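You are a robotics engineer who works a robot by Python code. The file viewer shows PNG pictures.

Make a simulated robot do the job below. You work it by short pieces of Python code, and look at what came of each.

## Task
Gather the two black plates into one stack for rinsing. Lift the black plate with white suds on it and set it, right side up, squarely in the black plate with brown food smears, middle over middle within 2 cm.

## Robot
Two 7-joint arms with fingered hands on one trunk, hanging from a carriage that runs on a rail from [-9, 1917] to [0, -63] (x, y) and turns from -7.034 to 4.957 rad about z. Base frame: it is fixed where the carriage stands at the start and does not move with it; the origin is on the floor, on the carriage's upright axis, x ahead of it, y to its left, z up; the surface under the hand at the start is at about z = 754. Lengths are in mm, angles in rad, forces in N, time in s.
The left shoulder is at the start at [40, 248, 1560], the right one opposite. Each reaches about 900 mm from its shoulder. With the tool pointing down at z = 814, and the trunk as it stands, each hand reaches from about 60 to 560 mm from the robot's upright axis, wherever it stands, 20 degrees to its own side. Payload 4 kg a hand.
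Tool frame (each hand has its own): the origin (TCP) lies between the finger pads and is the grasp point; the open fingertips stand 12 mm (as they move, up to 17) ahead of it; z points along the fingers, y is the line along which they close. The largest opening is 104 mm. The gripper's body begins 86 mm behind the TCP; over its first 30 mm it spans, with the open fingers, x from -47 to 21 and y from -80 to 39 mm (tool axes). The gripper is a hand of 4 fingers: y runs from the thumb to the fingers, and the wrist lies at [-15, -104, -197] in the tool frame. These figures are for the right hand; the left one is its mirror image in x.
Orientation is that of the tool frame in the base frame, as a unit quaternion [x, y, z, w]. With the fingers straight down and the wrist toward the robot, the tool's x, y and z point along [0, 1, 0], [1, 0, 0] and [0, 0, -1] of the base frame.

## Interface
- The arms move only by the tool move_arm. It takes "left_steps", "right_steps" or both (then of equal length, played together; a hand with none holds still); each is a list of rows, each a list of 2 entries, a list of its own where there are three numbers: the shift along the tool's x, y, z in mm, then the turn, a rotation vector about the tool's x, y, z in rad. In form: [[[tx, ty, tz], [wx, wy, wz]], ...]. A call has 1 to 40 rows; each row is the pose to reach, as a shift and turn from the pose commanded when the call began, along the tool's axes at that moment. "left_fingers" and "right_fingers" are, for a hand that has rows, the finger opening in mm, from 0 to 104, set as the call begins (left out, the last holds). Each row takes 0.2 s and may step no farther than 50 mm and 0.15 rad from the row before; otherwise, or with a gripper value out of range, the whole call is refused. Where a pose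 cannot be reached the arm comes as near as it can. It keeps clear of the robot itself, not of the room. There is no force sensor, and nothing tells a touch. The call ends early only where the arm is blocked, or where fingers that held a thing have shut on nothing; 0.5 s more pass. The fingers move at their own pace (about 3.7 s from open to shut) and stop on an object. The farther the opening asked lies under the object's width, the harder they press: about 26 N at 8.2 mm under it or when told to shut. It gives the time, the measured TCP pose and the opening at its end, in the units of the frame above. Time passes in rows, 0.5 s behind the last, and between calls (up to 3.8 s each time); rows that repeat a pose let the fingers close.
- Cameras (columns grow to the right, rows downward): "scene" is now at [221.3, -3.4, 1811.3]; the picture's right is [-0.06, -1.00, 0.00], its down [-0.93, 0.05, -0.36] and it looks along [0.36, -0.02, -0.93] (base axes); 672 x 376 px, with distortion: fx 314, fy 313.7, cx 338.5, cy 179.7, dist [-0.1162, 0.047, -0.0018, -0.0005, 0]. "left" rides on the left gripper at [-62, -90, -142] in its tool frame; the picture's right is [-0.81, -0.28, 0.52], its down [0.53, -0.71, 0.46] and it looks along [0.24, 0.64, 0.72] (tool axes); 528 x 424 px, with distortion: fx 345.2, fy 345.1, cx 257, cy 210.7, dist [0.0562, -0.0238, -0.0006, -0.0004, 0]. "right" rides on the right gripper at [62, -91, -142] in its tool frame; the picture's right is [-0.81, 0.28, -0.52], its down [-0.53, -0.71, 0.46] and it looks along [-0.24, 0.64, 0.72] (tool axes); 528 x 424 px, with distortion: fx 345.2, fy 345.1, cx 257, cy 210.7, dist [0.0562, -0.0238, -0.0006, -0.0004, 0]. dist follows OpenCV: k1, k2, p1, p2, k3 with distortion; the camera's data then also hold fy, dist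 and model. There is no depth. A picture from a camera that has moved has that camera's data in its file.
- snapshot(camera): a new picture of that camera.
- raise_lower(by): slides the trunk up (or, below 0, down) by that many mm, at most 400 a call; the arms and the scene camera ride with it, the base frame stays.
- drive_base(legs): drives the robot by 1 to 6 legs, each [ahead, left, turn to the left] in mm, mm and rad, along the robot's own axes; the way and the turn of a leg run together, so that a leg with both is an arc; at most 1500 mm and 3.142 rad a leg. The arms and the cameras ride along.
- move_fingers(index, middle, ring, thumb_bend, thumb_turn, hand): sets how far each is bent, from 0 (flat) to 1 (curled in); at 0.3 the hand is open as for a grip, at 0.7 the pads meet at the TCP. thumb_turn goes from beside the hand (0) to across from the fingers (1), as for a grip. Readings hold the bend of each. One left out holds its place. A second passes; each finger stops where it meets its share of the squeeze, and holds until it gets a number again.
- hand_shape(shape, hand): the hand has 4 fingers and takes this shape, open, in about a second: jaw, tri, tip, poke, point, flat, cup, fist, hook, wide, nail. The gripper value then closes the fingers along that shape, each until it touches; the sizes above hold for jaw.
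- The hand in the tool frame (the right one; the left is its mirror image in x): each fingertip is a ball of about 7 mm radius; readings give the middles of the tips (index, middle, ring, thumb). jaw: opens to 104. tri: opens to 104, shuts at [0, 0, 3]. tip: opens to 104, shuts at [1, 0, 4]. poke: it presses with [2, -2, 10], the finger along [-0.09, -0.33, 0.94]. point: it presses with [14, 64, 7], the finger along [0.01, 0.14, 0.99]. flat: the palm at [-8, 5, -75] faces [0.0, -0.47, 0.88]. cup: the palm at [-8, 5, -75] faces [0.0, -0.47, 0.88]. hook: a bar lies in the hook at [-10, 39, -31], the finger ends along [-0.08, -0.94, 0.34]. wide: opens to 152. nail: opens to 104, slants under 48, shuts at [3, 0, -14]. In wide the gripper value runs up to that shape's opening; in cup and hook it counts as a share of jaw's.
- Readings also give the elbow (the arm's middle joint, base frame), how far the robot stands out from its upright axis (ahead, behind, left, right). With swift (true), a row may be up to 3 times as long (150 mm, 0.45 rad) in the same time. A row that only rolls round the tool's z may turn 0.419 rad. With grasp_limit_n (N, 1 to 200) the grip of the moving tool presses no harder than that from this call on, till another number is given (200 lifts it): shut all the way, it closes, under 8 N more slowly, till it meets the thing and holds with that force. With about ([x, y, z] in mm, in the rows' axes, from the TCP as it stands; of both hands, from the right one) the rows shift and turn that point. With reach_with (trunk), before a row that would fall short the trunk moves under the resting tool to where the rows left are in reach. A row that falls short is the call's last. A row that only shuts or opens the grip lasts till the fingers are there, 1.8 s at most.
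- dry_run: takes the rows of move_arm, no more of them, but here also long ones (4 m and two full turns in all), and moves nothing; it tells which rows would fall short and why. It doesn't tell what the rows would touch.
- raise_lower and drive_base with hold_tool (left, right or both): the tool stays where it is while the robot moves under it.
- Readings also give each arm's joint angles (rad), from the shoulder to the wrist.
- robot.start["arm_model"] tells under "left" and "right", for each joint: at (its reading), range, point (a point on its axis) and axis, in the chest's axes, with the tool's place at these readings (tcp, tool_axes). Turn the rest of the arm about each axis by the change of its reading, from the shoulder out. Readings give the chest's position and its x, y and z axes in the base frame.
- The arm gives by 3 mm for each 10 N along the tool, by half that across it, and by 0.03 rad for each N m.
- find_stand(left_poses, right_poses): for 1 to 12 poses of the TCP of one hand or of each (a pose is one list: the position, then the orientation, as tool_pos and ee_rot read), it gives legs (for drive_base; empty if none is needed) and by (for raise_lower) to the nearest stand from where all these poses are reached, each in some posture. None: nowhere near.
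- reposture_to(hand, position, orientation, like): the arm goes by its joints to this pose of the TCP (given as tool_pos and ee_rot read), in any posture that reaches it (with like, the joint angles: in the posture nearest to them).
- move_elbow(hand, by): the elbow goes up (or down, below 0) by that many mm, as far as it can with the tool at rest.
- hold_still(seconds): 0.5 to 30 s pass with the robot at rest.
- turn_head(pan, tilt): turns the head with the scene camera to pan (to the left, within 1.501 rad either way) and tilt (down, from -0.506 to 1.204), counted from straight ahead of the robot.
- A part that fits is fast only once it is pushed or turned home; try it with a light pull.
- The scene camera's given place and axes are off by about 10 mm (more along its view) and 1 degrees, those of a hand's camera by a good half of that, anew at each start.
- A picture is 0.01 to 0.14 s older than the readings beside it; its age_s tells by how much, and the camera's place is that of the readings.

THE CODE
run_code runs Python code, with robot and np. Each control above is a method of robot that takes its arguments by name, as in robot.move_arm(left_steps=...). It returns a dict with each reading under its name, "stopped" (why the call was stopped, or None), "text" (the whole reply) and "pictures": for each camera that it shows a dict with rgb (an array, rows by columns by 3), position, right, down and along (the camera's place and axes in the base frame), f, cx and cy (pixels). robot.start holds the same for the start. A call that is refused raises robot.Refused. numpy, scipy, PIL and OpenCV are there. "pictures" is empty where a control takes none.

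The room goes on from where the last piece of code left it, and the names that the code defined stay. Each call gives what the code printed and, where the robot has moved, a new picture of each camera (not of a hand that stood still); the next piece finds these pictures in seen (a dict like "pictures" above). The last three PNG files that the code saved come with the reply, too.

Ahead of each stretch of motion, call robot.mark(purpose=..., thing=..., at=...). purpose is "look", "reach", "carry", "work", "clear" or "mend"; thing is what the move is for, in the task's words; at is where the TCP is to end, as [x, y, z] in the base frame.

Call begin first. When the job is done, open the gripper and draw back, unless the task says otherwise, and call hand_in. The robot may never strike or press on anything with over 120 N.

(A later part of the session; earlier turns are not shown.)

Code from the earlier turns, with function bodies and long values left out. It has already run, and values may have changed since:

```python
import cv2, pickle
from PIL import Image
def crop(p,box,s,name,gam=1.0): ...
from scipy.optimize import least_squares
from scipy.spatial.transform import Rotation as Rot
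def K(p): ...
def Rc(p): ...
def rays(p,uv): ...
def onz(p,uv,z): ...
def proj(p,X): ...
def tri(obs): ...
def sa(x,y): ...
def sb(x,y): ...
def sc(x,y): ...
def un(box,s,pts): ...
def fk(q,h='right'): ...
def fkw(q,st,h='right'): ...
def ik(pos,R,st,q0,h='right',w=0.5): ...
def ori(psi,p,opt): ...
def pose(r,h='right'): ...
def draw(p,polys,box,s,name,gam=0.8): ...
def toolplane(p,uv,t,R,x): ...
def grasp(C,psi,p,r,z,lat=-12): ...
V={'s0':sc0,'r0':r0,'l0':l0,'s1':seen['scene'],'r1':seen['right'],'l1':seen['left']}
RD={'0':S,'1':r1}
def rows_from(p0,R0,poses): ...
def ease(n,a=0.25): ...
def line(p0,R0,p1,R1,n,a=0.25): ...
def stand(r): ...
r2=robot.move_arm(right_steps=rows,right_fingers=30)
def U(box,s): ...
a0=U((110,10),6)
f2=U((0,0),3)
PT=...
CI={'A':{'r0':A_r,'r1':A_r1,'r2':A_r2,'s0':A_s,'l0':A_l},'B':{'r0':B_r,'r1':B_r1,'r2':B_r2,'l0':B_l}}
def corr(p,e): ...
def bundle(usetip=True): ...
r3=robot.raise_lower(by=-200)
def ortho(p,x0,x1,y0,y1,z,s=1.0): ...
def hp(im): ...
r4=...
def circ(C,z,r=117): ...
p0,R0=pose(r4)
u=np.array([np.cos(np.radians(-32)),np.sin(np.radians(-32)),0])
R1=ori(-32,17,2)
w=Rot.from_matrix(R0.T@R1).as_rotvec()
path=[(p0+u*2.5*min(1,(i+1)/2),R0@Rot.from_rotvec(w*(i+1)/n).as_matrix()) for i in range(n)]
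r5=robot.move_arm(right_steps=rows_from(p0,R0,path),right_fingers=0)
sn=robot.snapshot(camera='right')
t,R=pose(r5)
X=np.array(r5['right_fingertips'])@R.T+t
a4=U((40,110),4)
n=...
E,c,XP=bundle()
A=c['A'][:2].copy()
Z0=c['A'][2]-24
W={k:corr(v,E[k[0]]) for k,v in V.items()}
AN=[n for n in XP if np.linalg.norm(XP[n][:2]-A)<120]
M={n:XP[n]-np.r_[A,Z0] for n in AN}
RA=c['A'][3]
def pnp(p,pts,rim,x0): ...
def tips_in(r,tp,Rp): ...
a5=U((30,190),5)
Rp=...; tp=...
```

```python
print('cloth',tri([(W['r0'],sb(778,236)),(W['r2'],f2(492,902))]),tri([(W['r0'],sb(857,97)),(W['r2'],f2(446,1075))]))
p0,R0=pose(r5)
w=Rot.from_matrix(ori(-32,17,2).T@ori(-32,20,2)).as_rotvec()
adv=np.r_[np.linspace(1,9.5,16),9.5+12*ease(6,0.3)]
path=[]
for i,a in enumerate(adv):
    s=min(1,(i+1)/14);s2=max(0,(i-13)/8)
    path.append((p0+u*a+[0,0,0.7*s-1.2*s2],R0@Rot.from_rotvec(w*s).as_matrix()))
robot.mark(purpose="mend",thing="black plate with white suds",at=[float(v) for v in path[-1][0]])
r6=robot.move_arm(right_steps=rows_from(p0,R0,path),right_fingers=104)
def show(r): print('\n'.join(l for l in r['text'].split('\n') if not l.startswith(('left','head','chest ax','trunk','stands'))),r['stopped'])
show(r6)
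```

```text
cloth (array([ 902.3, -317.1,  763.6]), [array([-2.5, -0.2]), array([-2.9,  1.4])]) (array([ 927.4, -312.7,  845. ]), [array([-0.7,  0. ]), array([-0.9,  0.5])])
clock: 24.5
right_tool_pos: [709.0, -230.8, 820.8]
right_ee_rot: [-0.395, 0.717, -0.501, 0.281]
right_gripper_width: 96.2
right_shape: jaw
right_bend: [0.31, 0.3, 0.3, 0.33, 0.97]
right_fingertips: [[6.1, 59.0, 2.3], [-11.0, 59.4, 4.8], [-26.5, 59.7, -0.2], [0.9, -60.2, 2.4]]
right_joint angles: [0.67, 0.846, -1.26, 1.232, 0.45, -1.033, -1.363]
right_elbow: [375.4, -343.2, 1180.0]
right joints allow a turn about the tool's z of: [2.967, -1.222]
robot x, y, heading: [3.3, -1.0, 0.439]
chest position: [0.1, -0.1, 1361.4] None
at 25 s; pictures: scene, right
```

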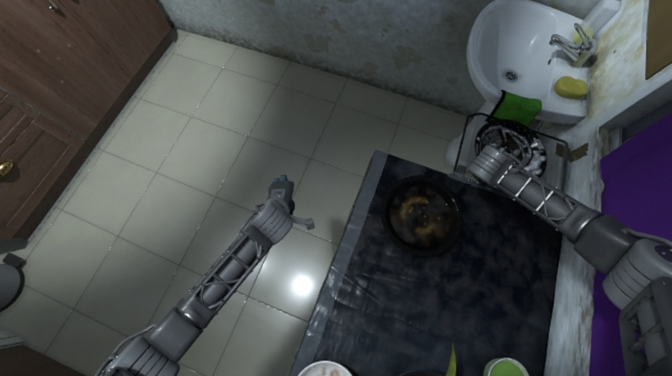

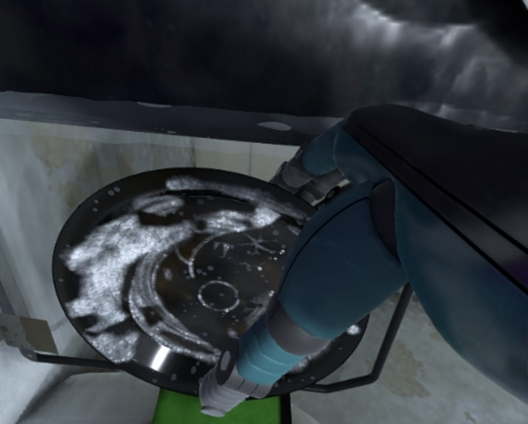

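```python
def grab(i,r):
    for k,n in (('s','scene'),('r','right')):
        V[k+i]=seen[n];W[k+i]=corr(seen[n],E[k])
    RD[i]=r
grab('6',r6)
# texture-based tracking of the plate against the picture r3/r4
PR=np.array([0,80,87,95,101,107,117]);PH=np.array([4,4,6,12.5,19,22.2,23.5])
gx,gy=np.meshgrid(np.arange(-116,116.1,1),np.arange(-116,116.1,1));gr=np.hypot(gx,gy)
G=np.c_[gx.ravel(),gy.ravel(),np.interp(gr.ravel(),PR,PH)]
def unwrap(p,tp,Rp):
    uv=proj(p,G@Rp.T+tp).reshape(*gx.shape,2).astype(np.float32)
    return cv2.remap(cv2.cvtColor(p['rgb'],cv2.COLOR_RGB2GRAY),uv[...,0],uv[...,1],cv2.INTER_CUBIC),uv
TEX,_=unwrap(W['r3'],np.r_[A,Z0],np.eye(3))
def track(p,tp,Rp,its=4):
    for it in range(its):
        im,uv=unwrap(p,tp,Rp);Xs=[];us=[];h=9;s=14 if it<2 else 5
        imp=cv2.copyMakeBorder(im,30,30,30,30,cv2.BORDER_REPLICATE)
        for i in range(12,222,7):
            for j in range(12,222,7):
                if gr[i,j]>106: continue
                T=TEX[i-h:i+h+1,j-h:j+h+1]
                if T.std()<12: continue
                m=cv2.matchTemplate(imp[i+30-h-s:i+31+h+s,j+30-h-s:j+31+h+s],T,cv2.TM_CCOEFF_NORMED)
                a,b=np.unravel_index(m.argmax(),m.shape)
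                if m.max()<0.85 or min(a,b)==0 or max(a,b)==2*s: continue
                da=(m[a-1,b]-m[a+1,b])/(2*(m[a-1,b]+m[a+1,b]-2*m[a,b]));db=(m[a,b-1]-m[a,b+1])/(2*(m[a,b-1]+m[a,b+1]-2*m[a,b]))
                x,y=gx[i,j]+b-s+db,gy[i,j]+a-s+da
                Xs.append([gx[i,j],gy[i,j],np.interp(gr[i,j],PR,PH)]);us.append([x,y,np.interp(np.hypot(x,y),PR,PH)])
        Xs=np.array(Xs);us=proj(p,np.array(us)@Rp.T+tp)
        r=least_squares(lambda x:(proj(p,Xs@Rot.from_rotvec(x[3:]).as_matrix().T+x[:3])-us).ravel(),np.r_[tp,Rot.from_matrix(Rp).as_rotvec()],loss='cauchy',f_scale=0.7,x_scale='jac')
        tp,Rp=r.x[:3],Rot.from_rotvec(r.x[3:]).as_matrix()
    print('n',len(Xs),'plate',tp,'rot',np.degrees(r.x[3:]),'tilt',np.degrees(np.arccos(Rp[2,2])).round(1),'toward',np.degrees(np.arctan2(Rp[1,2],Rp[0,2])).round(),'med',np.median(abs(r.fun)).round(2))
    return tp,Rp
tips_in(r4,*track(W['r4'],np.r_[A,Z0],np.eye(3)))
tips_in(r5,*track(W['r5'],tp,Rp))
tp6,Rp6=track(W['r6'],np.r_[793,-269,Z0],np.eye(3));tips_in(r6,tp6,Rp6)
t,R=pose(r6);X=np.array(r6['right_fingertips'])@R.T+t;print(X)
draw(W['r6'],[(circ([0,0],24)@Rp6.T+tp6,(0,255,0),0),(X,(255,255,0),7)],(40,110,400,424),4,'a.png',0.55)
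crop(V['r6'],(230,120,370,250),8,'b.png',0.45)
```

```text
n 461 plate [ 774.67 -259.89  752.39] rot [-0.07 -0.01 -0.  ] tilt 0.1 toward 101.0 med 0.08
tips r,h [[112.4, 14.0], [111.3, 12.9], [116.4, 13.0], [74.7, 125.3]]
n 499 plate [ 788.42 -268.04  766.57] rot [3.93 8.2  0.61] tilt 9.1 toward -25.0 med 0.09
tips r,h [[116.0, 17.1], [115.6, 15.3], [120.3, 16.7], [121.7, 25.4]]
n 446 plate [ 792.48 -268.13  753.4 ] rot [-0.03  0.02 -0.05] tilt 0.0 toward 53.0 med 0.08
tips r,h [[110.0, 11.1], [106.3, 10.0], [112.0, 11.5], [69.3, 123.2]]
[[ 690.8  -226.14  764.49]
 [ 701.74 -212.81  763.39]
 [ 705.88 -197.13  764.92]
 [ 727.59 -243.95  876.59]]
at 25 s; pictures: a.png, b.png
```

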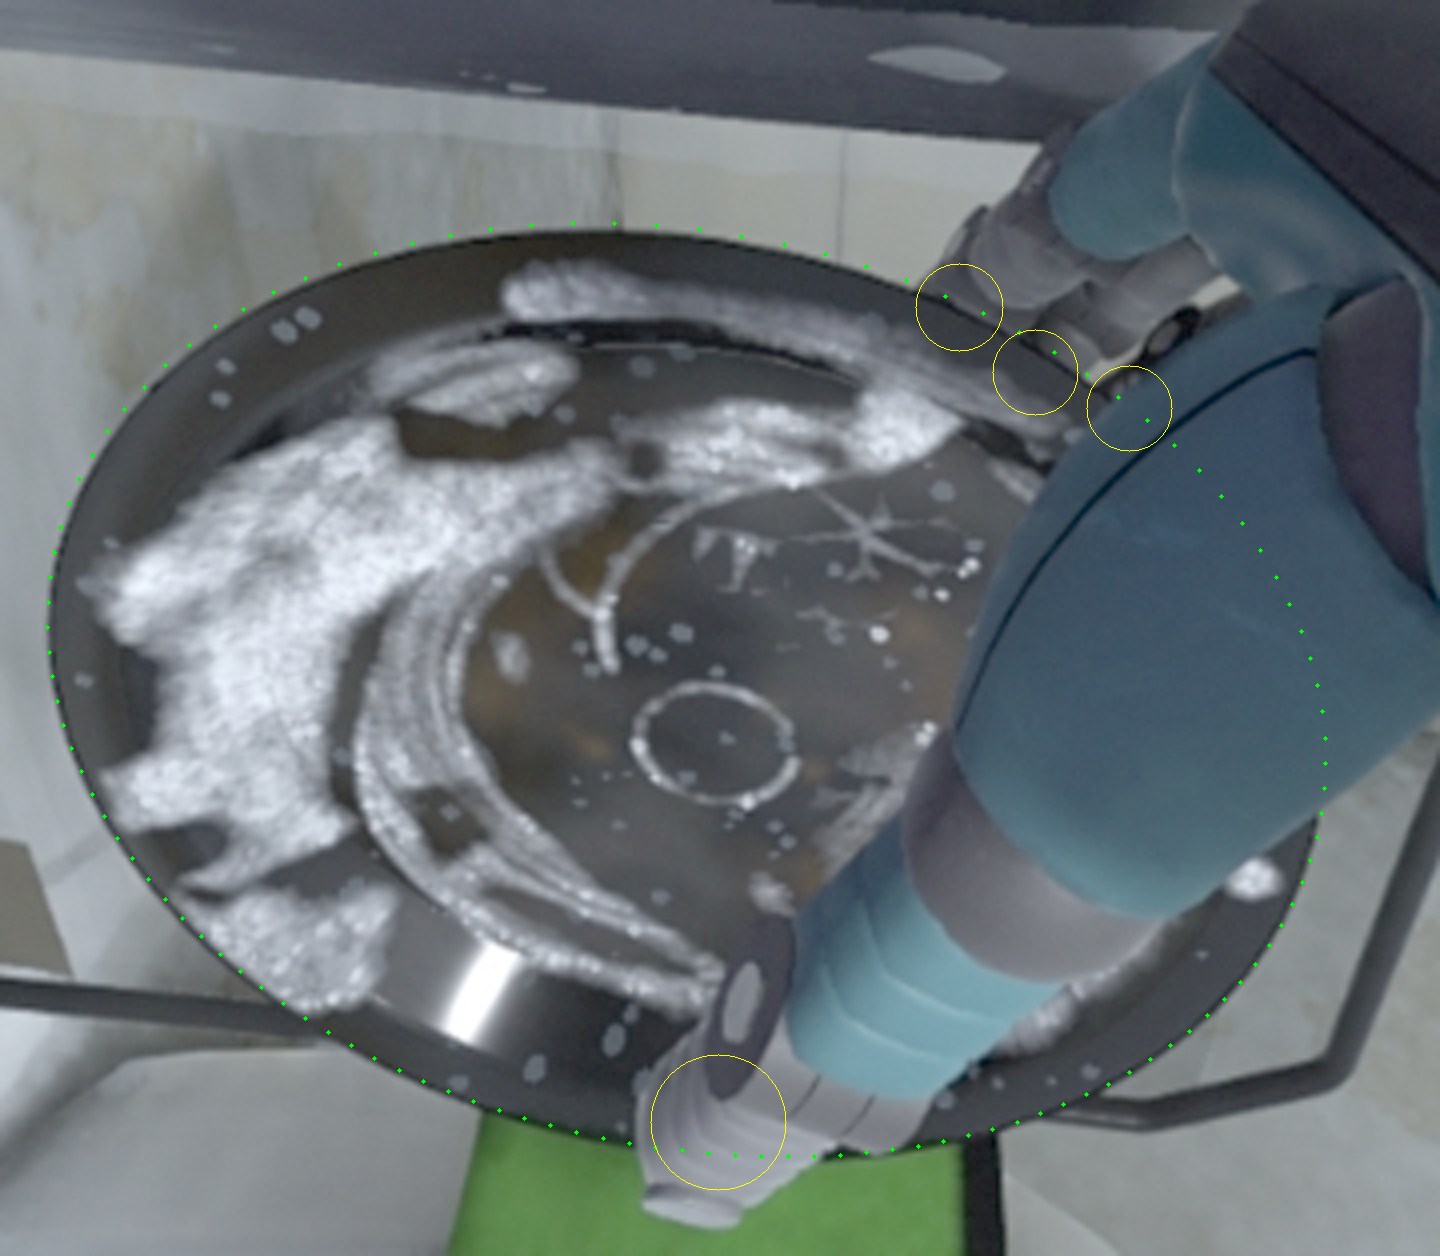

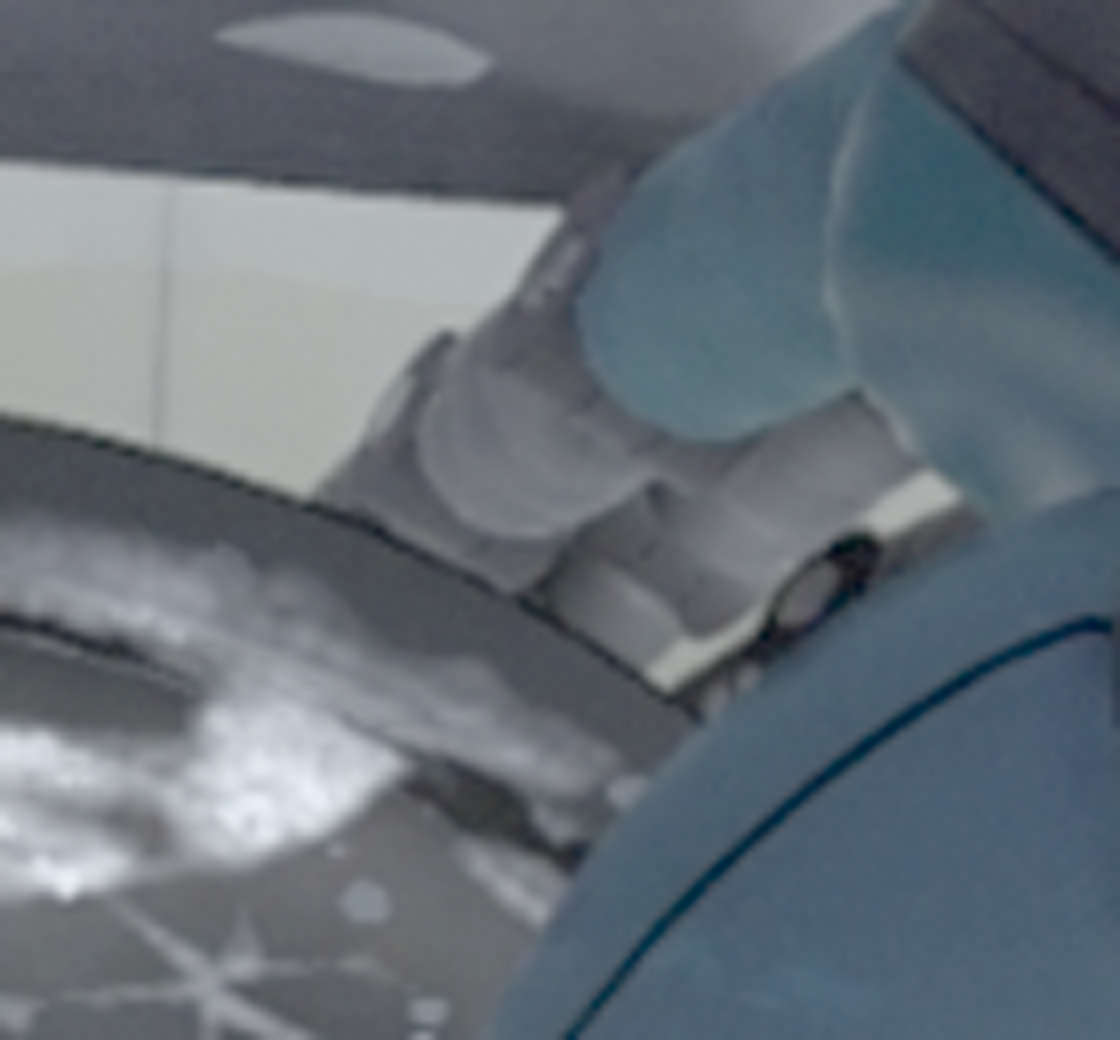

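```python
def plane(p,a,b):
    d=rays(p,[a,b]);n=np.cross(d[0],d[1]);n/=np.linalg.norm(n);return n,n@p['position']
def edge(obs):
    N=np.array([o[0] for o in obs]);D=np.array([o[1] for o in obs])
    for z in (760,780,800,830): print(z,np.linalg.lstsq(N[:,:2],D-N[:,2]*z,rcond=None)[:2])
edge([plane(W['r0'],a0(598,5),a0(545,135)),plane(W['r2'],f2(715,1120),f2(721,1000)),plane(W['r6'],a4(982,1250),a4(977,1145)),plane(W['l0'],sc(813,5),sc(820,45))])
edge([plane(W['r0'],sb(852,120),sb(778,236)),plane(W['r2'],f2(450,1060),f2(484,925)),plane(W['r6'],a4(472,1145),a4(452,1250)),plane(W['s5'],U((440,90),9)(905,175),U((440,90),9)(785,330))])
```

```text
760 (array([ 933.45, -195.7 ]), array([4.92]))
780 (array([ 930.41, -195.1 ]), array([3.68]))
800 (array([ 927.36, -194.5 ]), array([2.67]))
830 (array([ 922.8, -193.6]), array([1.6]))
760 (array([ 944.7 , -323.58]), array([9.63]))
780 (array([ 948.34, -322.28]), array([4.46]))
800 (array([ 951.98, -320.97]), array([1.73]))
830 (array([ 957.44, -319.01]), array([2.18]))
at 25 s; pictures: none, as the robot has not moved
```

```python
p0,R0=pose(r6)
path=[(p0+u*a,R0) for a in (2,4)]
robot.mark(purpose="mend",thing="black plate with white suds",at=[float(v) for v in path[-1][0]])
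r7=robot.move_arm(right_steps=rows_from(p0,R0,path));show(r7)
def look(): return corr(robot.snapshot(camera='right')['pictures']['right'],E['r'])
w7=look();tp7,Rp7=track(w7,tp6,Rp6);tips_in(r7,tp7,Rp7)
crop(w7,(230,120,370,250),8,'b.png',0.45)
```

```text
clock: 26.1
right_tool_pos: [711.9, -234.1, 819.4]
right_ee_rot: [-0.396, 0.718, -0.499, 0.281]
right_gripper_width: 96.2
right_shape: jaw
right_bend: [0.31, 0.3, 0.3, 0.33, 0.97]
right_fingertips: [[6.1, 59.0, 2.3], [-11.0, 59.4, 4.8], [-26.5, 59.7, -0.2], [0.9, -60.2, 2.4]]
right_joint angles: [0.674, 0.845, -1.26, 1.22, 0.456, -1.023, -1.372]
right_elbow: [375.9, -342.6, 1180.2]
right joints allow a turn about the tool's z of: [2.967, -1.222]
robot x, y, heading: [3.3, -1.0, 0.439]
chest position: [0.1, -0.1, 1361.4] None
n 443 plate [ 795.9  -269.5   752.73] rot [-0.09  0.05  0.42] tilt 0.1 toward 63.0 med 0.08
tips r,h [[110.0, 10.4], [106.0, 9.4], [111.5, 11.0], [68.9, 122.3]]
at 26 s; pictures: scene, right, b.png
```

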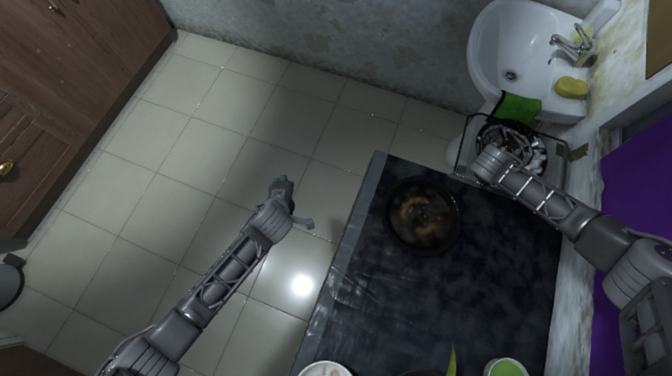

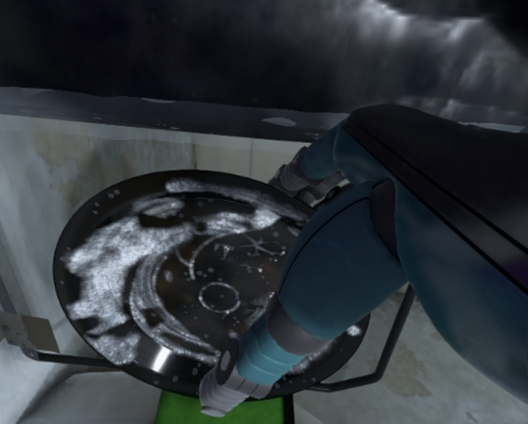

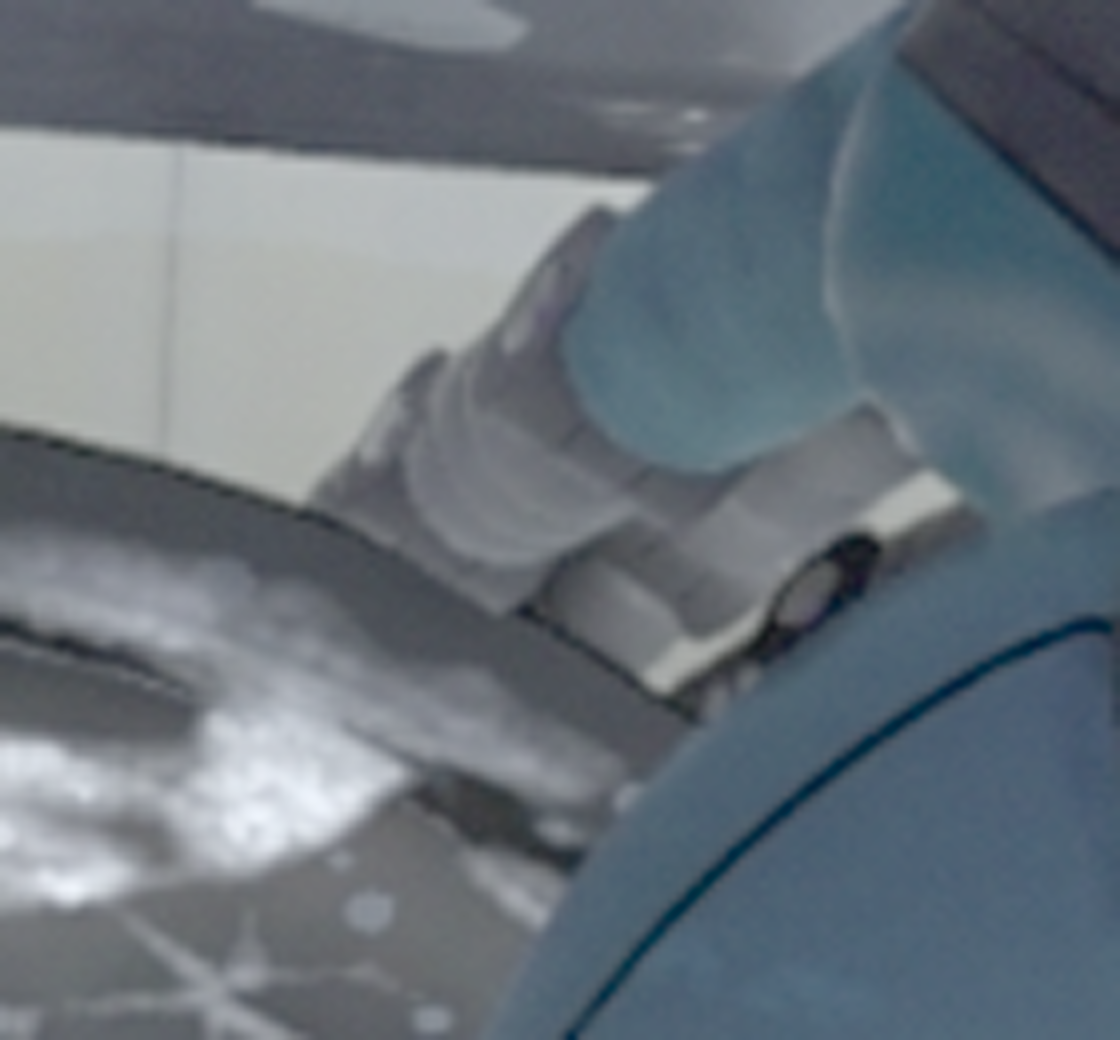

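```python
p0,R0=pose(r7)
n=14
path=[(p0+[0,0,1.0*min(1,(i+1)/2)],R0) for i in range(n)]
robot.mark(purpose="mend",thing="black plate with white suds",at=[float(v) for v in path[-1][0]])
r8=robot.move_arm(right_steps=rows_from(p0,R0,path),right_fingers=18);show(r8)
w8=look()
t5,R5=pose(r5);t8,R8=pose(r8)
ax=np.cross([0,0,1],u)
crop(w8,(210,160,350,310),8,'b.png',0.45)
tp8,Rp8=track(w8,tp7+u*6+[0,0,17],Rot.from_rotvec(ax*0.2).as_matrix(),6);tips_in(r8,tp8,Rp8)
```

```text
clock: 30.2
right_tool_pos: [712.7, -234.1, 821.5]
right_ee_rot: [-0.396, 0.717, -0.5, 0.281]
right_gripper_width: 17.0
right_shape: jaw
right_bend: [0.63, 0.68, 0.62, 0.63, 1.0]
right_fingertips: [[6.4, 15.2, 3.7], [-10.9, 11.3, 2.8], [-27.4, 17.7, -0.2], [-0.6, -15.7, 3.1]]
right_joint angles: [0.674, 0.845, -1.258, 1.218, 0.456, -1.023, -1.375]
right_elbow: [375.9, -342.6, 1180.2]
right joints allow a turn about the tool's z of: [2.967, -1.222]
robot x, y, heading: [3.3, -1.0, 0.439]
chest position: [0.0, -0.1, 1361.4]
stopped in row 6 (right hand): the held thing left the tool; the commanded pose is now the measured one stopped in row 6 (right hand): the held thing left the tool; the commanded pose is now the measured one
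n 463 plate [ 807.84 -275.66  772.91] rot [ 6.04 12.42  0.9 ] tilt 13.8 toward -25.0 med 0.12
tips r,h [[111.4, 6.7], [109.9, 11.3], [114.2, 5.8], [107.7, 37.7]]
at 31 s; pictures: scene, right, b.png
```

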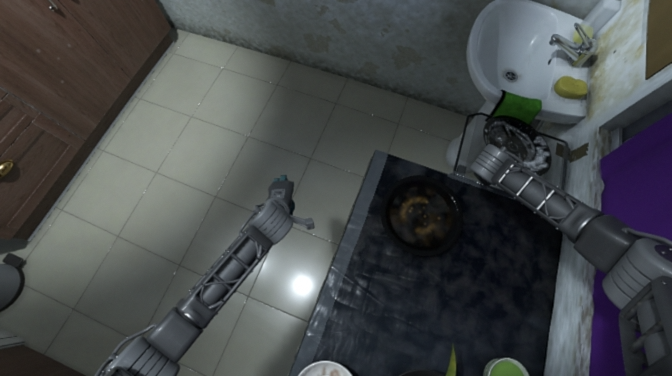

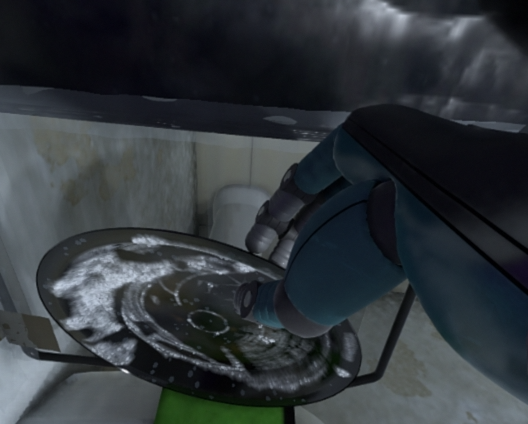

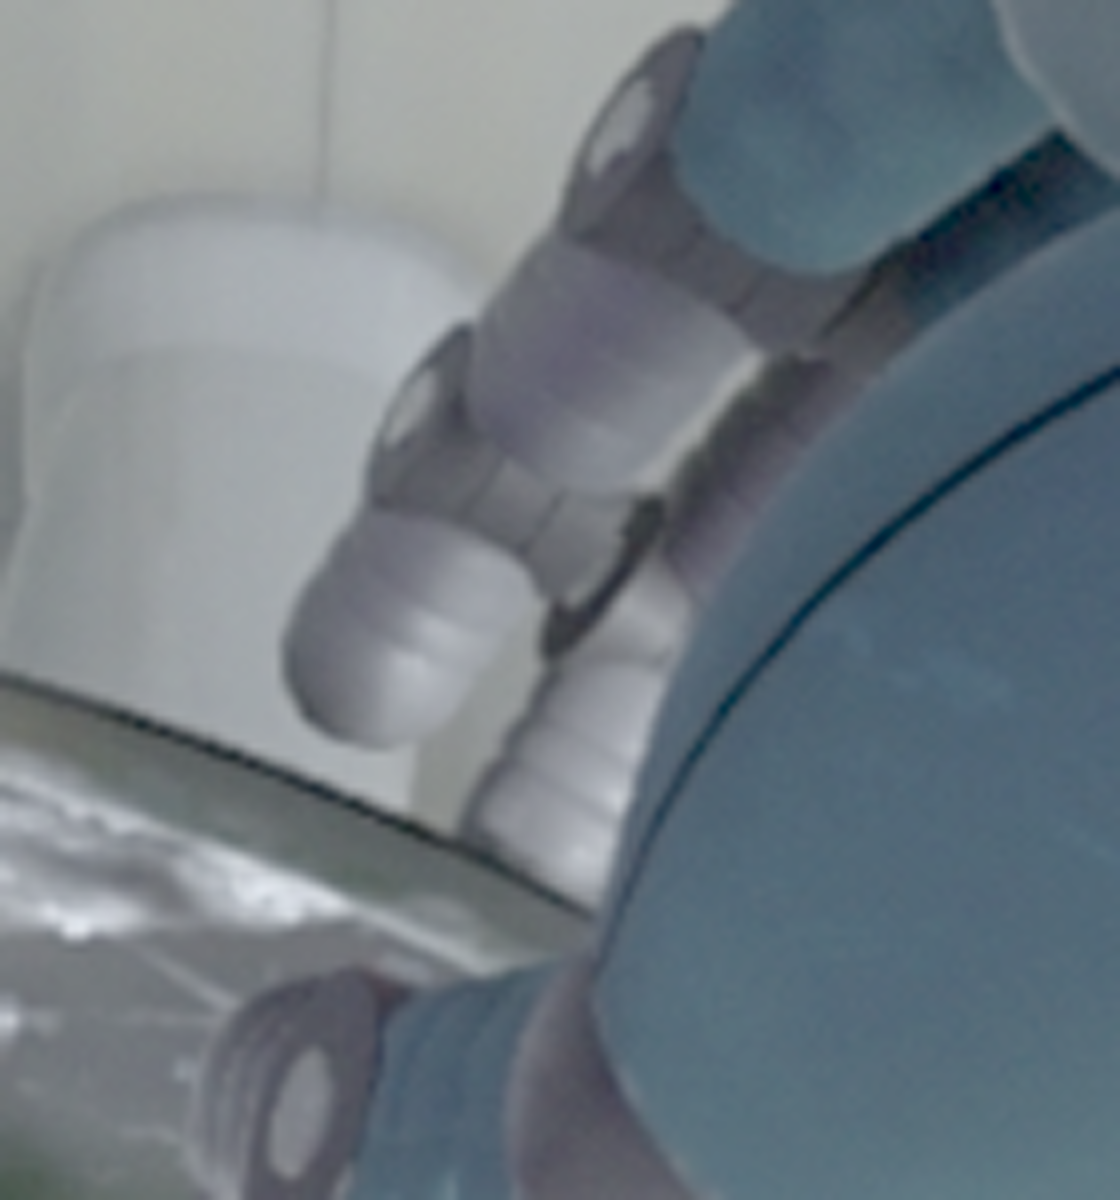

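```python
p0,R0=pose(r8)
tipT=np.array(r8['right_fingertips'][1]);tipW=R0@tipT+p0
foot=circ([0,0],0,85)@Rp8.T+tp8;foot=foot[foot[:,2].argmin()];print('foot',foot,'far rim x',(circ([0,0],23)@Rp8.T+tp8)[:,0].max())
path=[]
for s in ease(7,0.3):
    tw=foot+Rot.from_rotvec(-ax*np.radians(5.8)*s).apply(tipW-foot)+u*0.5*s
    R=Rot.from_rotvec(ax*np.radians(13)*s).as_matrix()@R0
    path.append((tw-R@tipT,R))
print(tipW,tw,path[-1][0],np.degrees(np.arcsin(-R[2,2])))
robot.mark(purpose="mend",thing="black plate with white suds",at=[float(v) for v in path[-1][0]])
r9=robot.move_arm(right_steps=rows_from(p0,R0,path));show(r9)
w9=look()
Q=Rot.from_rotvec(-ax*np.radians(5.8)).as_matrix()
t,R=pose(r9);X=np.array(r9['right_fingertips'])@R.T+t
draw(w9,[(X,(255,255,0),7)],(210,180,350,340),7,'b.png',0.45)
tp9,Rp9=track(w9,foot+Q@(tp8-foot),Q@Rp8,6);tips_in(r9,tp9,Rp9)
```

```text
foot [ 881.81 -312.29  752.62] far rim x 927.0499139651146
[ 717.45 -224.13  810.  ] [ 713.77 -221.82  790.9 ] [ 711.18 -233.15  801.82] 32.99801633205644
clock: 32.9
right_tool_pos: [712.0, -233.8, 800.5]
right_ee_rot: [-0.423, 0.77, -0.416, 0.236]
right_gripper_width: 18.5
right_shape: jaw
right_bend: [0.63, 0.63, 0.63, 0.63, 1.0]
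right_fingertips: [[6.4, 15.2, 3.7], [-10.7, 15.4, 3.3], [-28.4, 17.6, 0.9], [-0.4, -17.5, 3.2]]
right_joint angles: [0.693, 0.833, -1.206, 1.112, 0.775, -0.969, -1.648]
right_elbow: [383.9, -338.8, 1181.9]
right joints allow a turn about the tool's z of: [3.491, -1.396]
robot x, y, heading: [3.3, -1.0, 0.439]
chest position: [0.1, -0.1, 1361.4] None
n 446 plate [ 808.01 -275.8   760.86] rot [2.28 4.71 0.65] tilt 5.2 toward -26.0 med 0.07
tips r,h [[112.7, 14.6], [111.2, 15.0], [115.0, 14.5], [97.1, 43.9]]
at 33 s; pictures: scene, right, b.png
```

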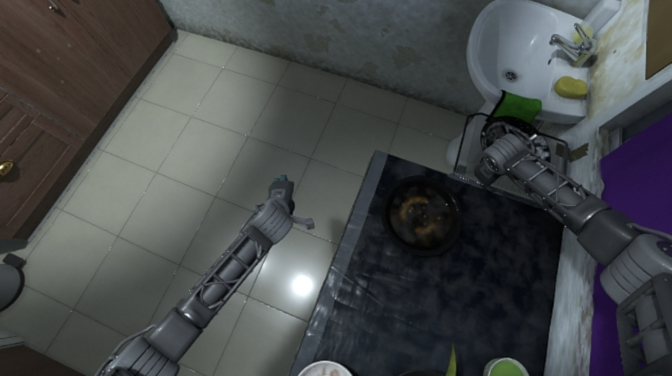

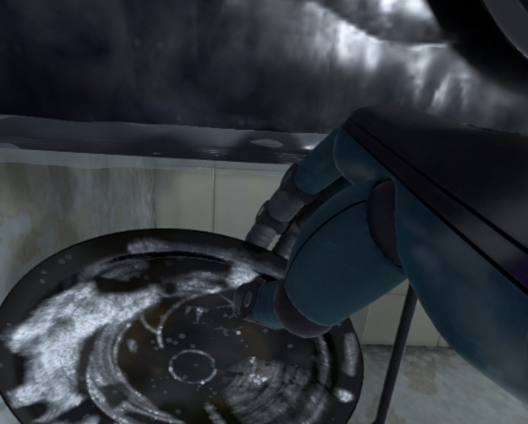

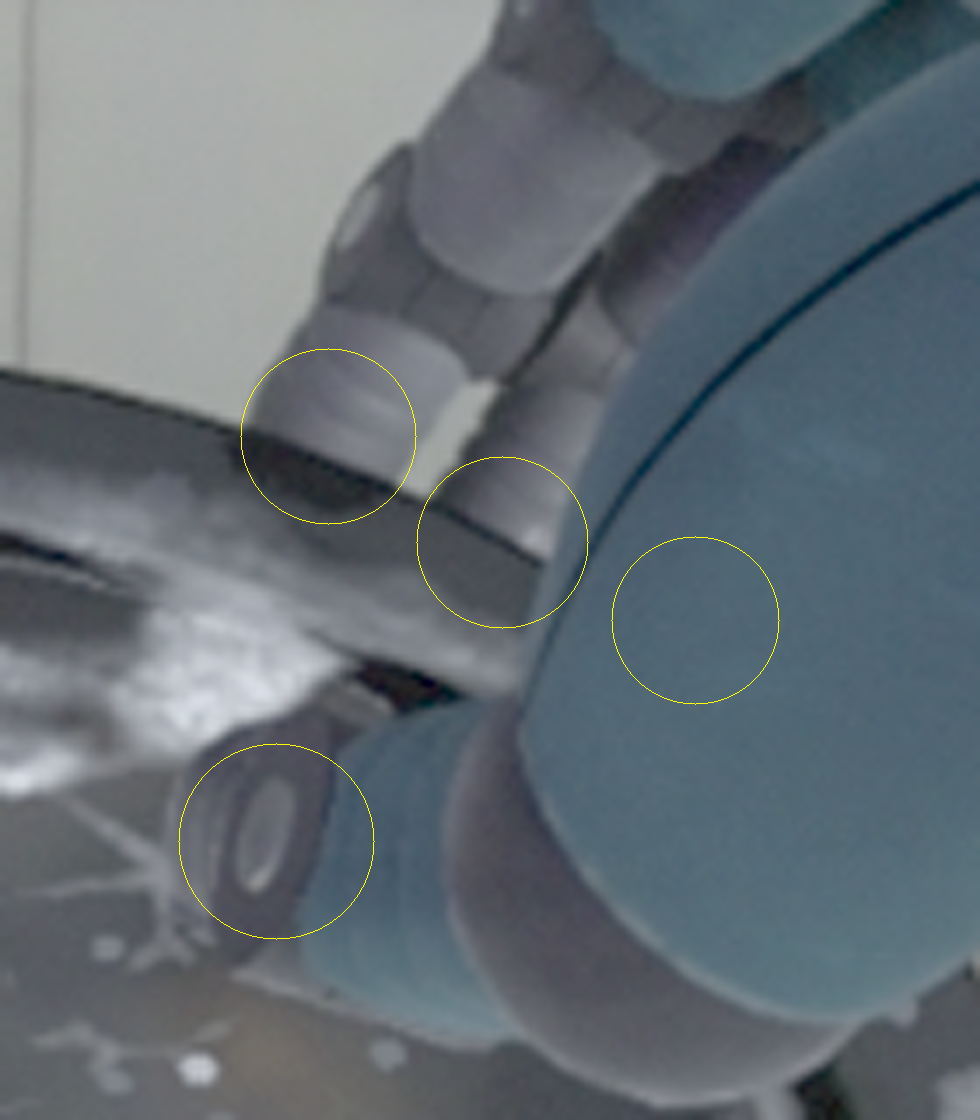

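```python
def tp_(w,r,box,s,pts,x): 
    t,R=pose(r);return toolplane(w,un(box,s,pts),t,R,x)
print('r3 middle DIP,PIP',tp_(W['r3'],r3,(235,130),8,[(385,930),(490,730),(700,490)],-11))
print('r3 index tip,DIP,PIP',tp_(W['r3'],r3,(235,130),8,[(195,828),(325,672),(515,440)],6.2))
print('r9 middle DIP',tp_(w9,r9,(210,180),7,[(570,355)],-11))
print('r8 middle DIP,tip',tp_(w8,r8,(210,160),8,[(640,625),(555,850)],-11))
print('r6 middle tip? DIP PIP',tp_(W['r6'],r6,(230,120),8,[(700,560),(900,370)],-11))
print('r6 ring disc',tp_(W['r6'],r6,(230,120),8,[(822,590)],-20))
print('r8 middle disc',tp_(w8,r8,(210,160),8,[(595,575)],-4))
def grid(w,r,x,box,s,name):
    t,R=pose(r);crop(w,box,s,name,0.4);im=np.array(Image.open(name))
    def P(y,z): return tuple(int(v) for v in (proj(w,R@np.array([x,y,z])+t)[0]-box[:2]+.5)*s)
    for y in range(10,81,10):
        for z in range(-40,11,10):
            cv2.circle(im,P(y,z),3,(255,0,0),-1);cv2.putText(im,f'{y},{z}',P(y,z),0,0.4,(255,255,0),1)
    Image.fromarray(im).save(name)
grid(W['r2'],r2,-11,(240,150,350,270),10,'a.png')
grid(w9,r9,-11,(240,150,350,270),10,'b.png')
grid(W['r4'],r4,-11,(260,140,360,230),11,'c.png')
```

```text
r3 middle DIP,PIP [[-11.    23.05   3.68]
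 [-11.    38.65  -3.44]
 [-11.    49.86 -24.29]]
r3 index tip,DIP,PIP [[  6.2   19.93   1.81]
 [  6.2   27.05 -11.25]
 [  6.2   37.35 -28.95]]
r9 middle DIP [[-11.    35.03   1.9 ]]
r8 middle DIP,tip [[-11.    28.06   1.36]
 [-11.     9.25   4.2 ]]
r6 middle tip? DIP PIP [[-11.    58.32 -14.04]
 [-11.    63.2  -34.66]]
r6 ring disc [[-20.    59.98 -17.21]]
r8 middle disc [[-4.   25.32 -3.69]]
at 33 s; pictures: a.png, b.png, c.png
```

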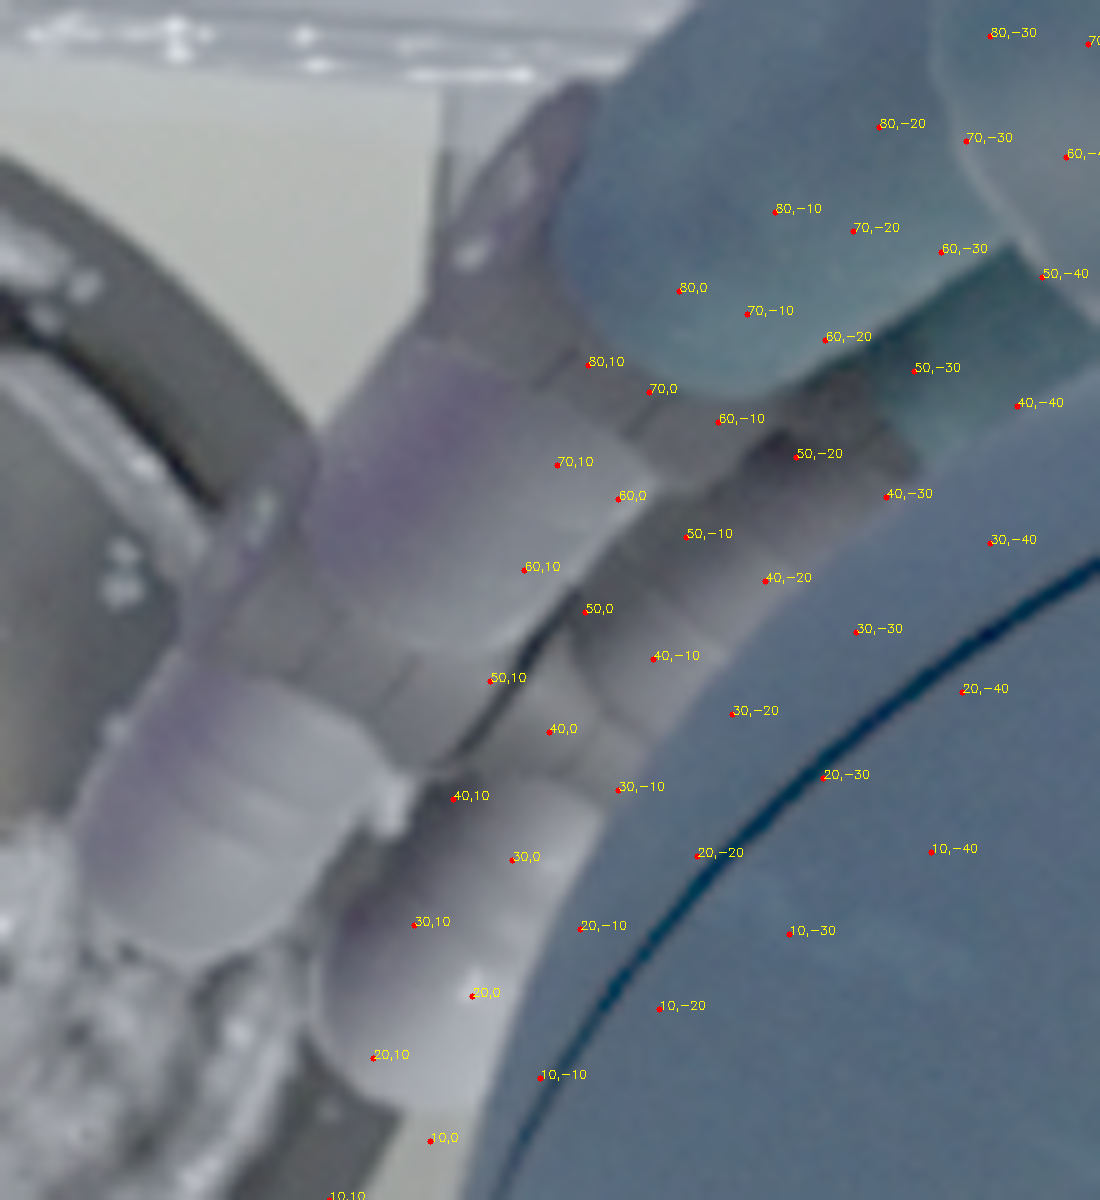

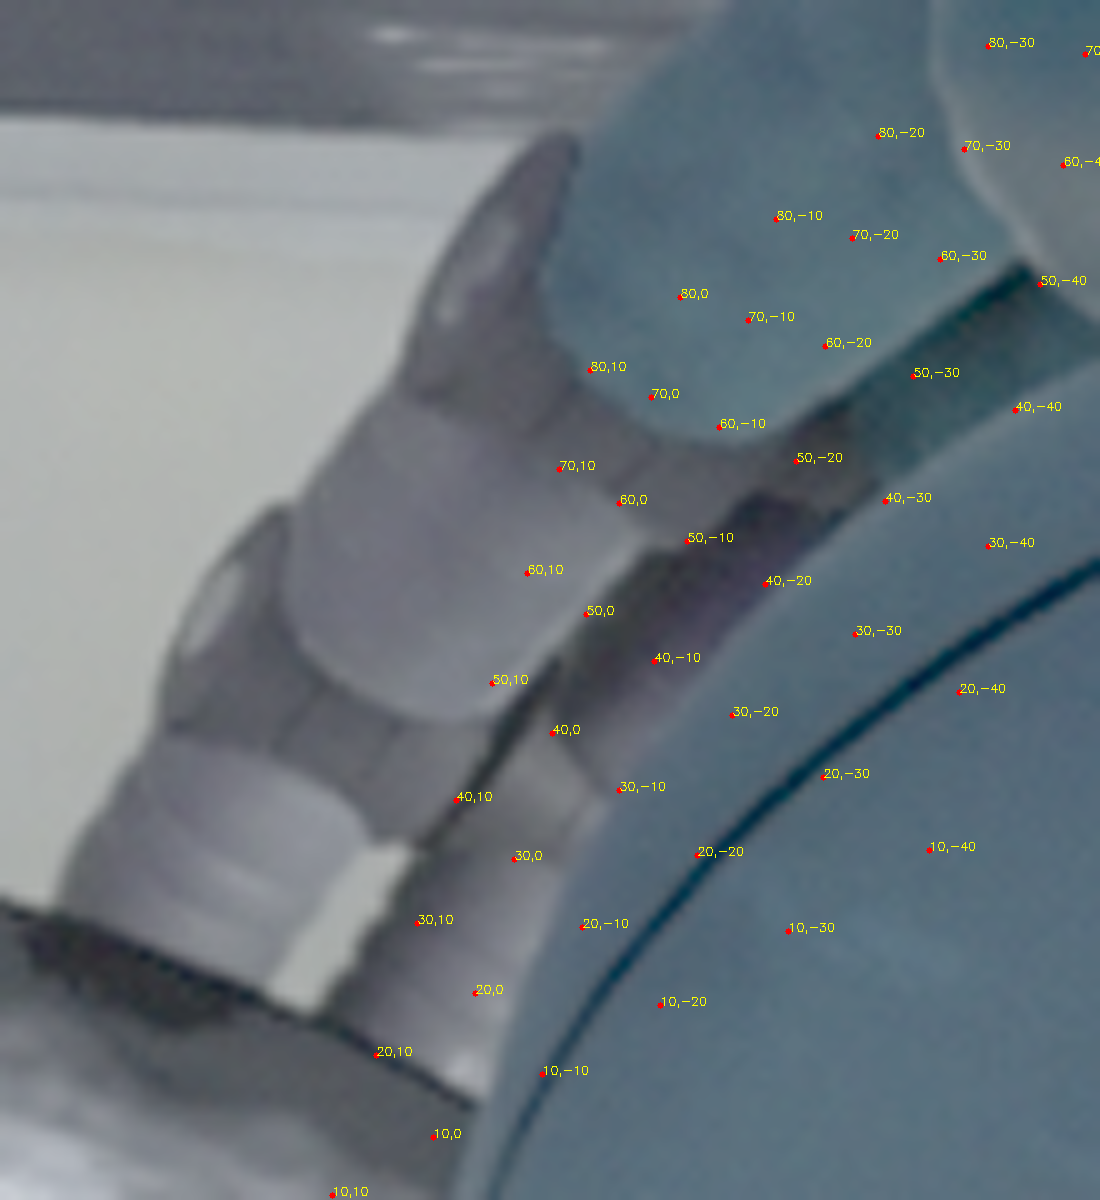

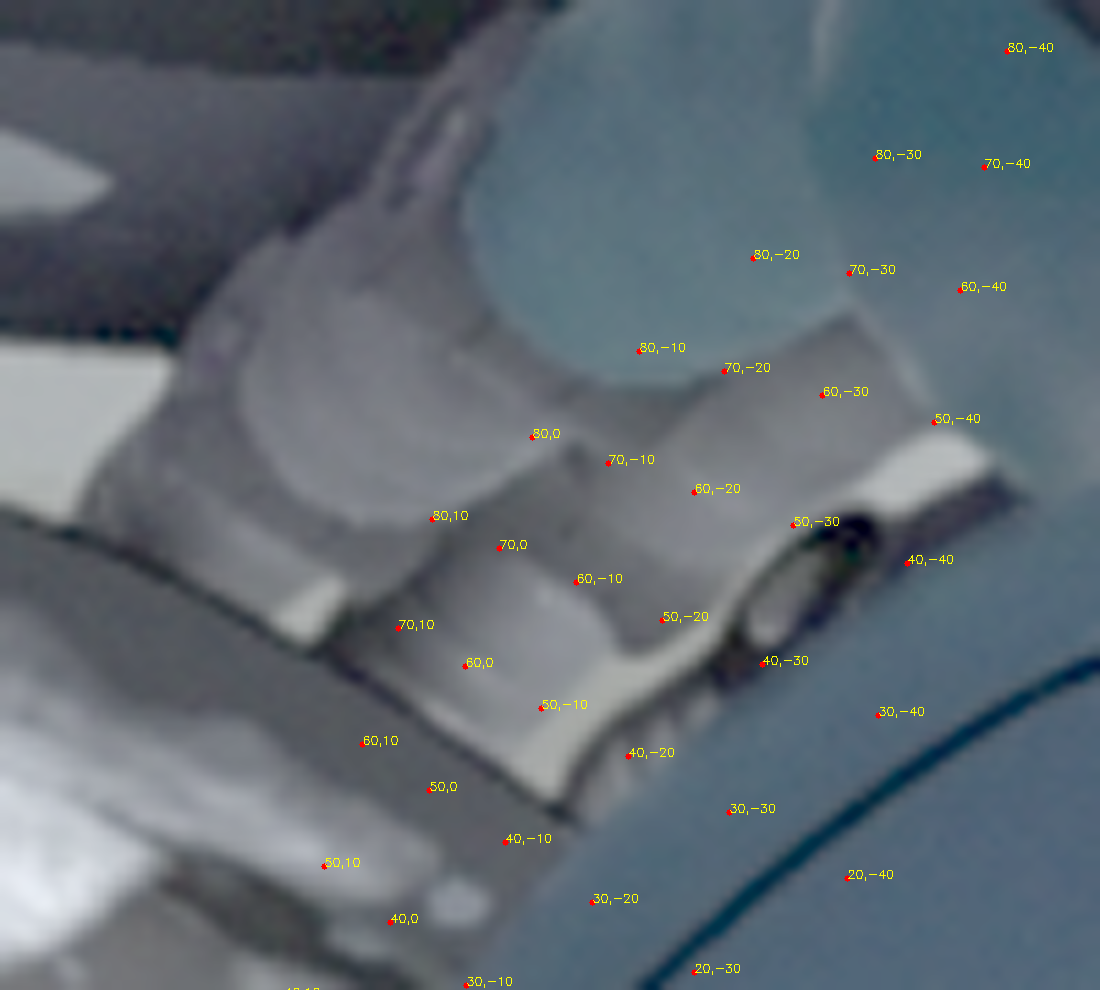

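```python
p0,R0=pose(r9)
tipT=np.array([-10.8,15.4,3.8]);tipW=R0@tipT+p0
A2=np.array([807.7,-275.6]);e=(tipW[:2]-A2);print(tipW,np.linalg.norm(e));e/=np.linalg.norm(e)
def uu(psi): return np.array([np.cos(np.radians(psi)),np.sin(np.radians(psi)),0])
Rf=Rot.from_rotvec(uu(-22)*np.radians(8)).as_matrix()@ori(-22,52,2)
w=Rot.from_matrix(R0.T@Rf).as_rotvec()
r_now=np.linalg.norm(tipW[:2]-A2)
keys=np.array([[0,r_now,tipW[2]],[0.68,113,768],[0.82,111,765.3],[1,106.5,764.2]])
path=[]
KN=np.array([[6.4,15.2,3.7],[-10.8,15.4,3.8],[-28,17.6,0.5],[-0.4,-17,3.2],[-11,31,-5],[-11,46,-24]])
for s in ease(11,0.25):
    R=R0@Rot.from_rotvec(w*s).as_matrix()
    tw=np.r_[A2+e*np.interp(s,keys[:,0],keys[:,1]),np.interp(s,keys[:,0],keys[:,2])]
    path.append((tw-R@tipT,R));X=KN@R.T+path[-1][0]
    print(round(s,2),np.linalg.norm(X[:4,:2]-A2,axis=1),X[:,2])
print(ik(*path[-1],stand(r9),np.array(r9['right_joint angles'])))
rows=rows_from(p0,R0,path);print(robot.dry_run(right_steps=rows)['text'])
```

```text
[ 713.45 -221.76  785.63] 108.54634985395398
0.02 [110.64 108.69 113.36  92.51] [785.05 785.06 785.27 812.32 776.86 774.75]
0.09 [110.84 109.12 114.    92.19] [783.22 783.35 783.76 810.14 775.51 773.95]
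0.2 [111.19 109.84 115.05  91.67] [780.17 780.5  781.26 806.47 773.28 772.62]
0.32 [111.58 110.63 116.18  91.13] [776.8  777.37 778.53 802.39 770.82 771.16]
0.44 [111.98 111.43 117.3   90.63] [773.41 774.23 775.81 798.25 768.38 769.7 ]
0.56 [112.39 112.22 118.39  90.18] [770.   771.1  773.1  794.07 765.94 768.23]
0.68 [112.78 112.98 119.43  89.74] [766.6  767.97 770.41 789.84 763.51 766.76]
0.8 [110.72 111.25 117.99  86.87] [763.97 765.64 768.52 786.37 761.88 766.07]
0.91 [107.88 108.7  115.68  83.33] [762.78 764.74 768.03 784.39 761.61 766.64]
0.98 [106.07 107.05 114.17  81.11] [762.2  764.33 767.88 783.33 761.59 767.11]
1.0 [105.47 106.5  113.66  80.38] [762.01 764.2  767.83 782.97 761.58 767.27]
(array([ 0.66,  0.75, -0.96,  0.77,  1.28, -0.97, -2.46]), np.float64(0.00398555948665715), array([[ 111.32, -142.87, 1361.4 ],
       [ 141.83, -207.86, 1361.4 ],
       [ 209.76, -249.02, 1305.19],
       [ 382.73, -317.84, 1171.34],
       [ 480.18, -311.59, 1107.71],
       [ 677.53, -237.92,  994.77],
       [ 681.26, -231.17,  940.25]]))
every row is in reach
right fingertips at the last pose, as now bent (base frame): [[708.0, -238.0, 762.0], [714.0, -223.0, 764.0], [718.0, -206.0, 768.0], [732.0, -245.0, 784.0]]
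at 34 s; pictures: scene
```

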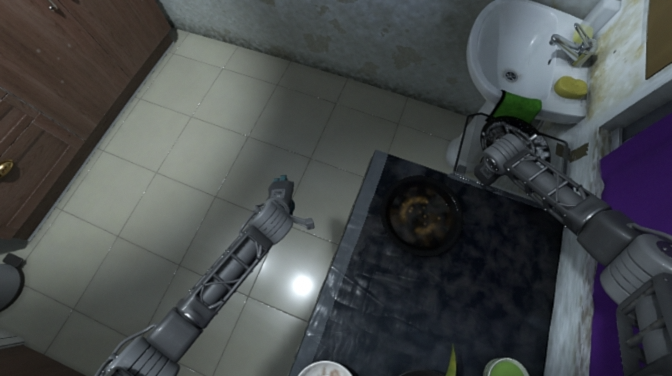

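```python
Rf=Rot.from_rotvec(uu(-22)*np.radians(6)).as_matrix()@ori(-22,53,2)
w=Rot.from_matrix(R0.T@Rf).as_rotvec()
keys[-1,2]=763.9
path=[]
for s in ease(11,0.25):
    R=R0@Rot.from_rotvec(w*s).as_matrix()
    tw=np.r_[A2+e*np.interp(s,keys[:,0],keys[:,1]),np.interp(s,keys[:,0],keys[:,2])]
    path.append((tw-R@tipT,R))
robot.mark(purpose="mend",thing="black plate with white suds",at=[float(v) for v in path[-1][0]])
r10=robot.move_arm(right_steps=rows_from(p0,R0,path));show(r10);print(path[-1][0])
w10=look()
t,R=pose(r10);X=np.array(r10['right_fingertips'])@R.T+t;print(X)
draw(w10,[(X,(255,255,0),7)],(210,180,350,340),7,'b.png',0.45)
tp10,Rp10=track(w10,np.r_[A2,753],np.eye(3),6);tips_in(r10,tp10,Rp10)
```

```text
clock: 36.5
right_tool_pos: [720.3, -236.9, 775.9]
right_ee_rot: [-0.515, 0.796, -0.233, 0.218]
right_gripper_width: 18.4
right_shape: jaw
right_bend: [0.63, 0.63, 0.63, 0.63, 1.0]
right_fingertips: [[6.4, 15.2, 3.7], [-10.7, 15.4, 3.3], [-28.4, 17.6, 0.9], [-0.4, -17.5, 3.2]]
right_joint angles: [0.728, 0.737, -1.059, 0.724, 1.337, -0.993, -2.45]
right_elbow: [393.5, -312.7, 1179.6]
right joints allow a turn about the tool's z of: [4.189, -2.269]
robot x, y, heading: [3.3, -1.0, 0.439]
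chest position: [0.2, -0.1, 1361.4] None
[ 720.   -237.68  775.01]
[[ 709.16 -237.84  763.22]
 [ 715.19 -221.96  765.25]
 [ 718.84 -204.52  767.75]
 [ 734.89 -243.32  783.81]]
n 190 plate [ 807.77 -275.27  754.32] rot [-0.11 -0.85  0.74] tilt 0.9 toward 173.0 med 0.23
tips r,h [[105.3, 10.4], [106.7, 12.4], [113.5, 14.9], [79.1, 30.6]]
at 36 s; pictures: scene, right, b.png
```

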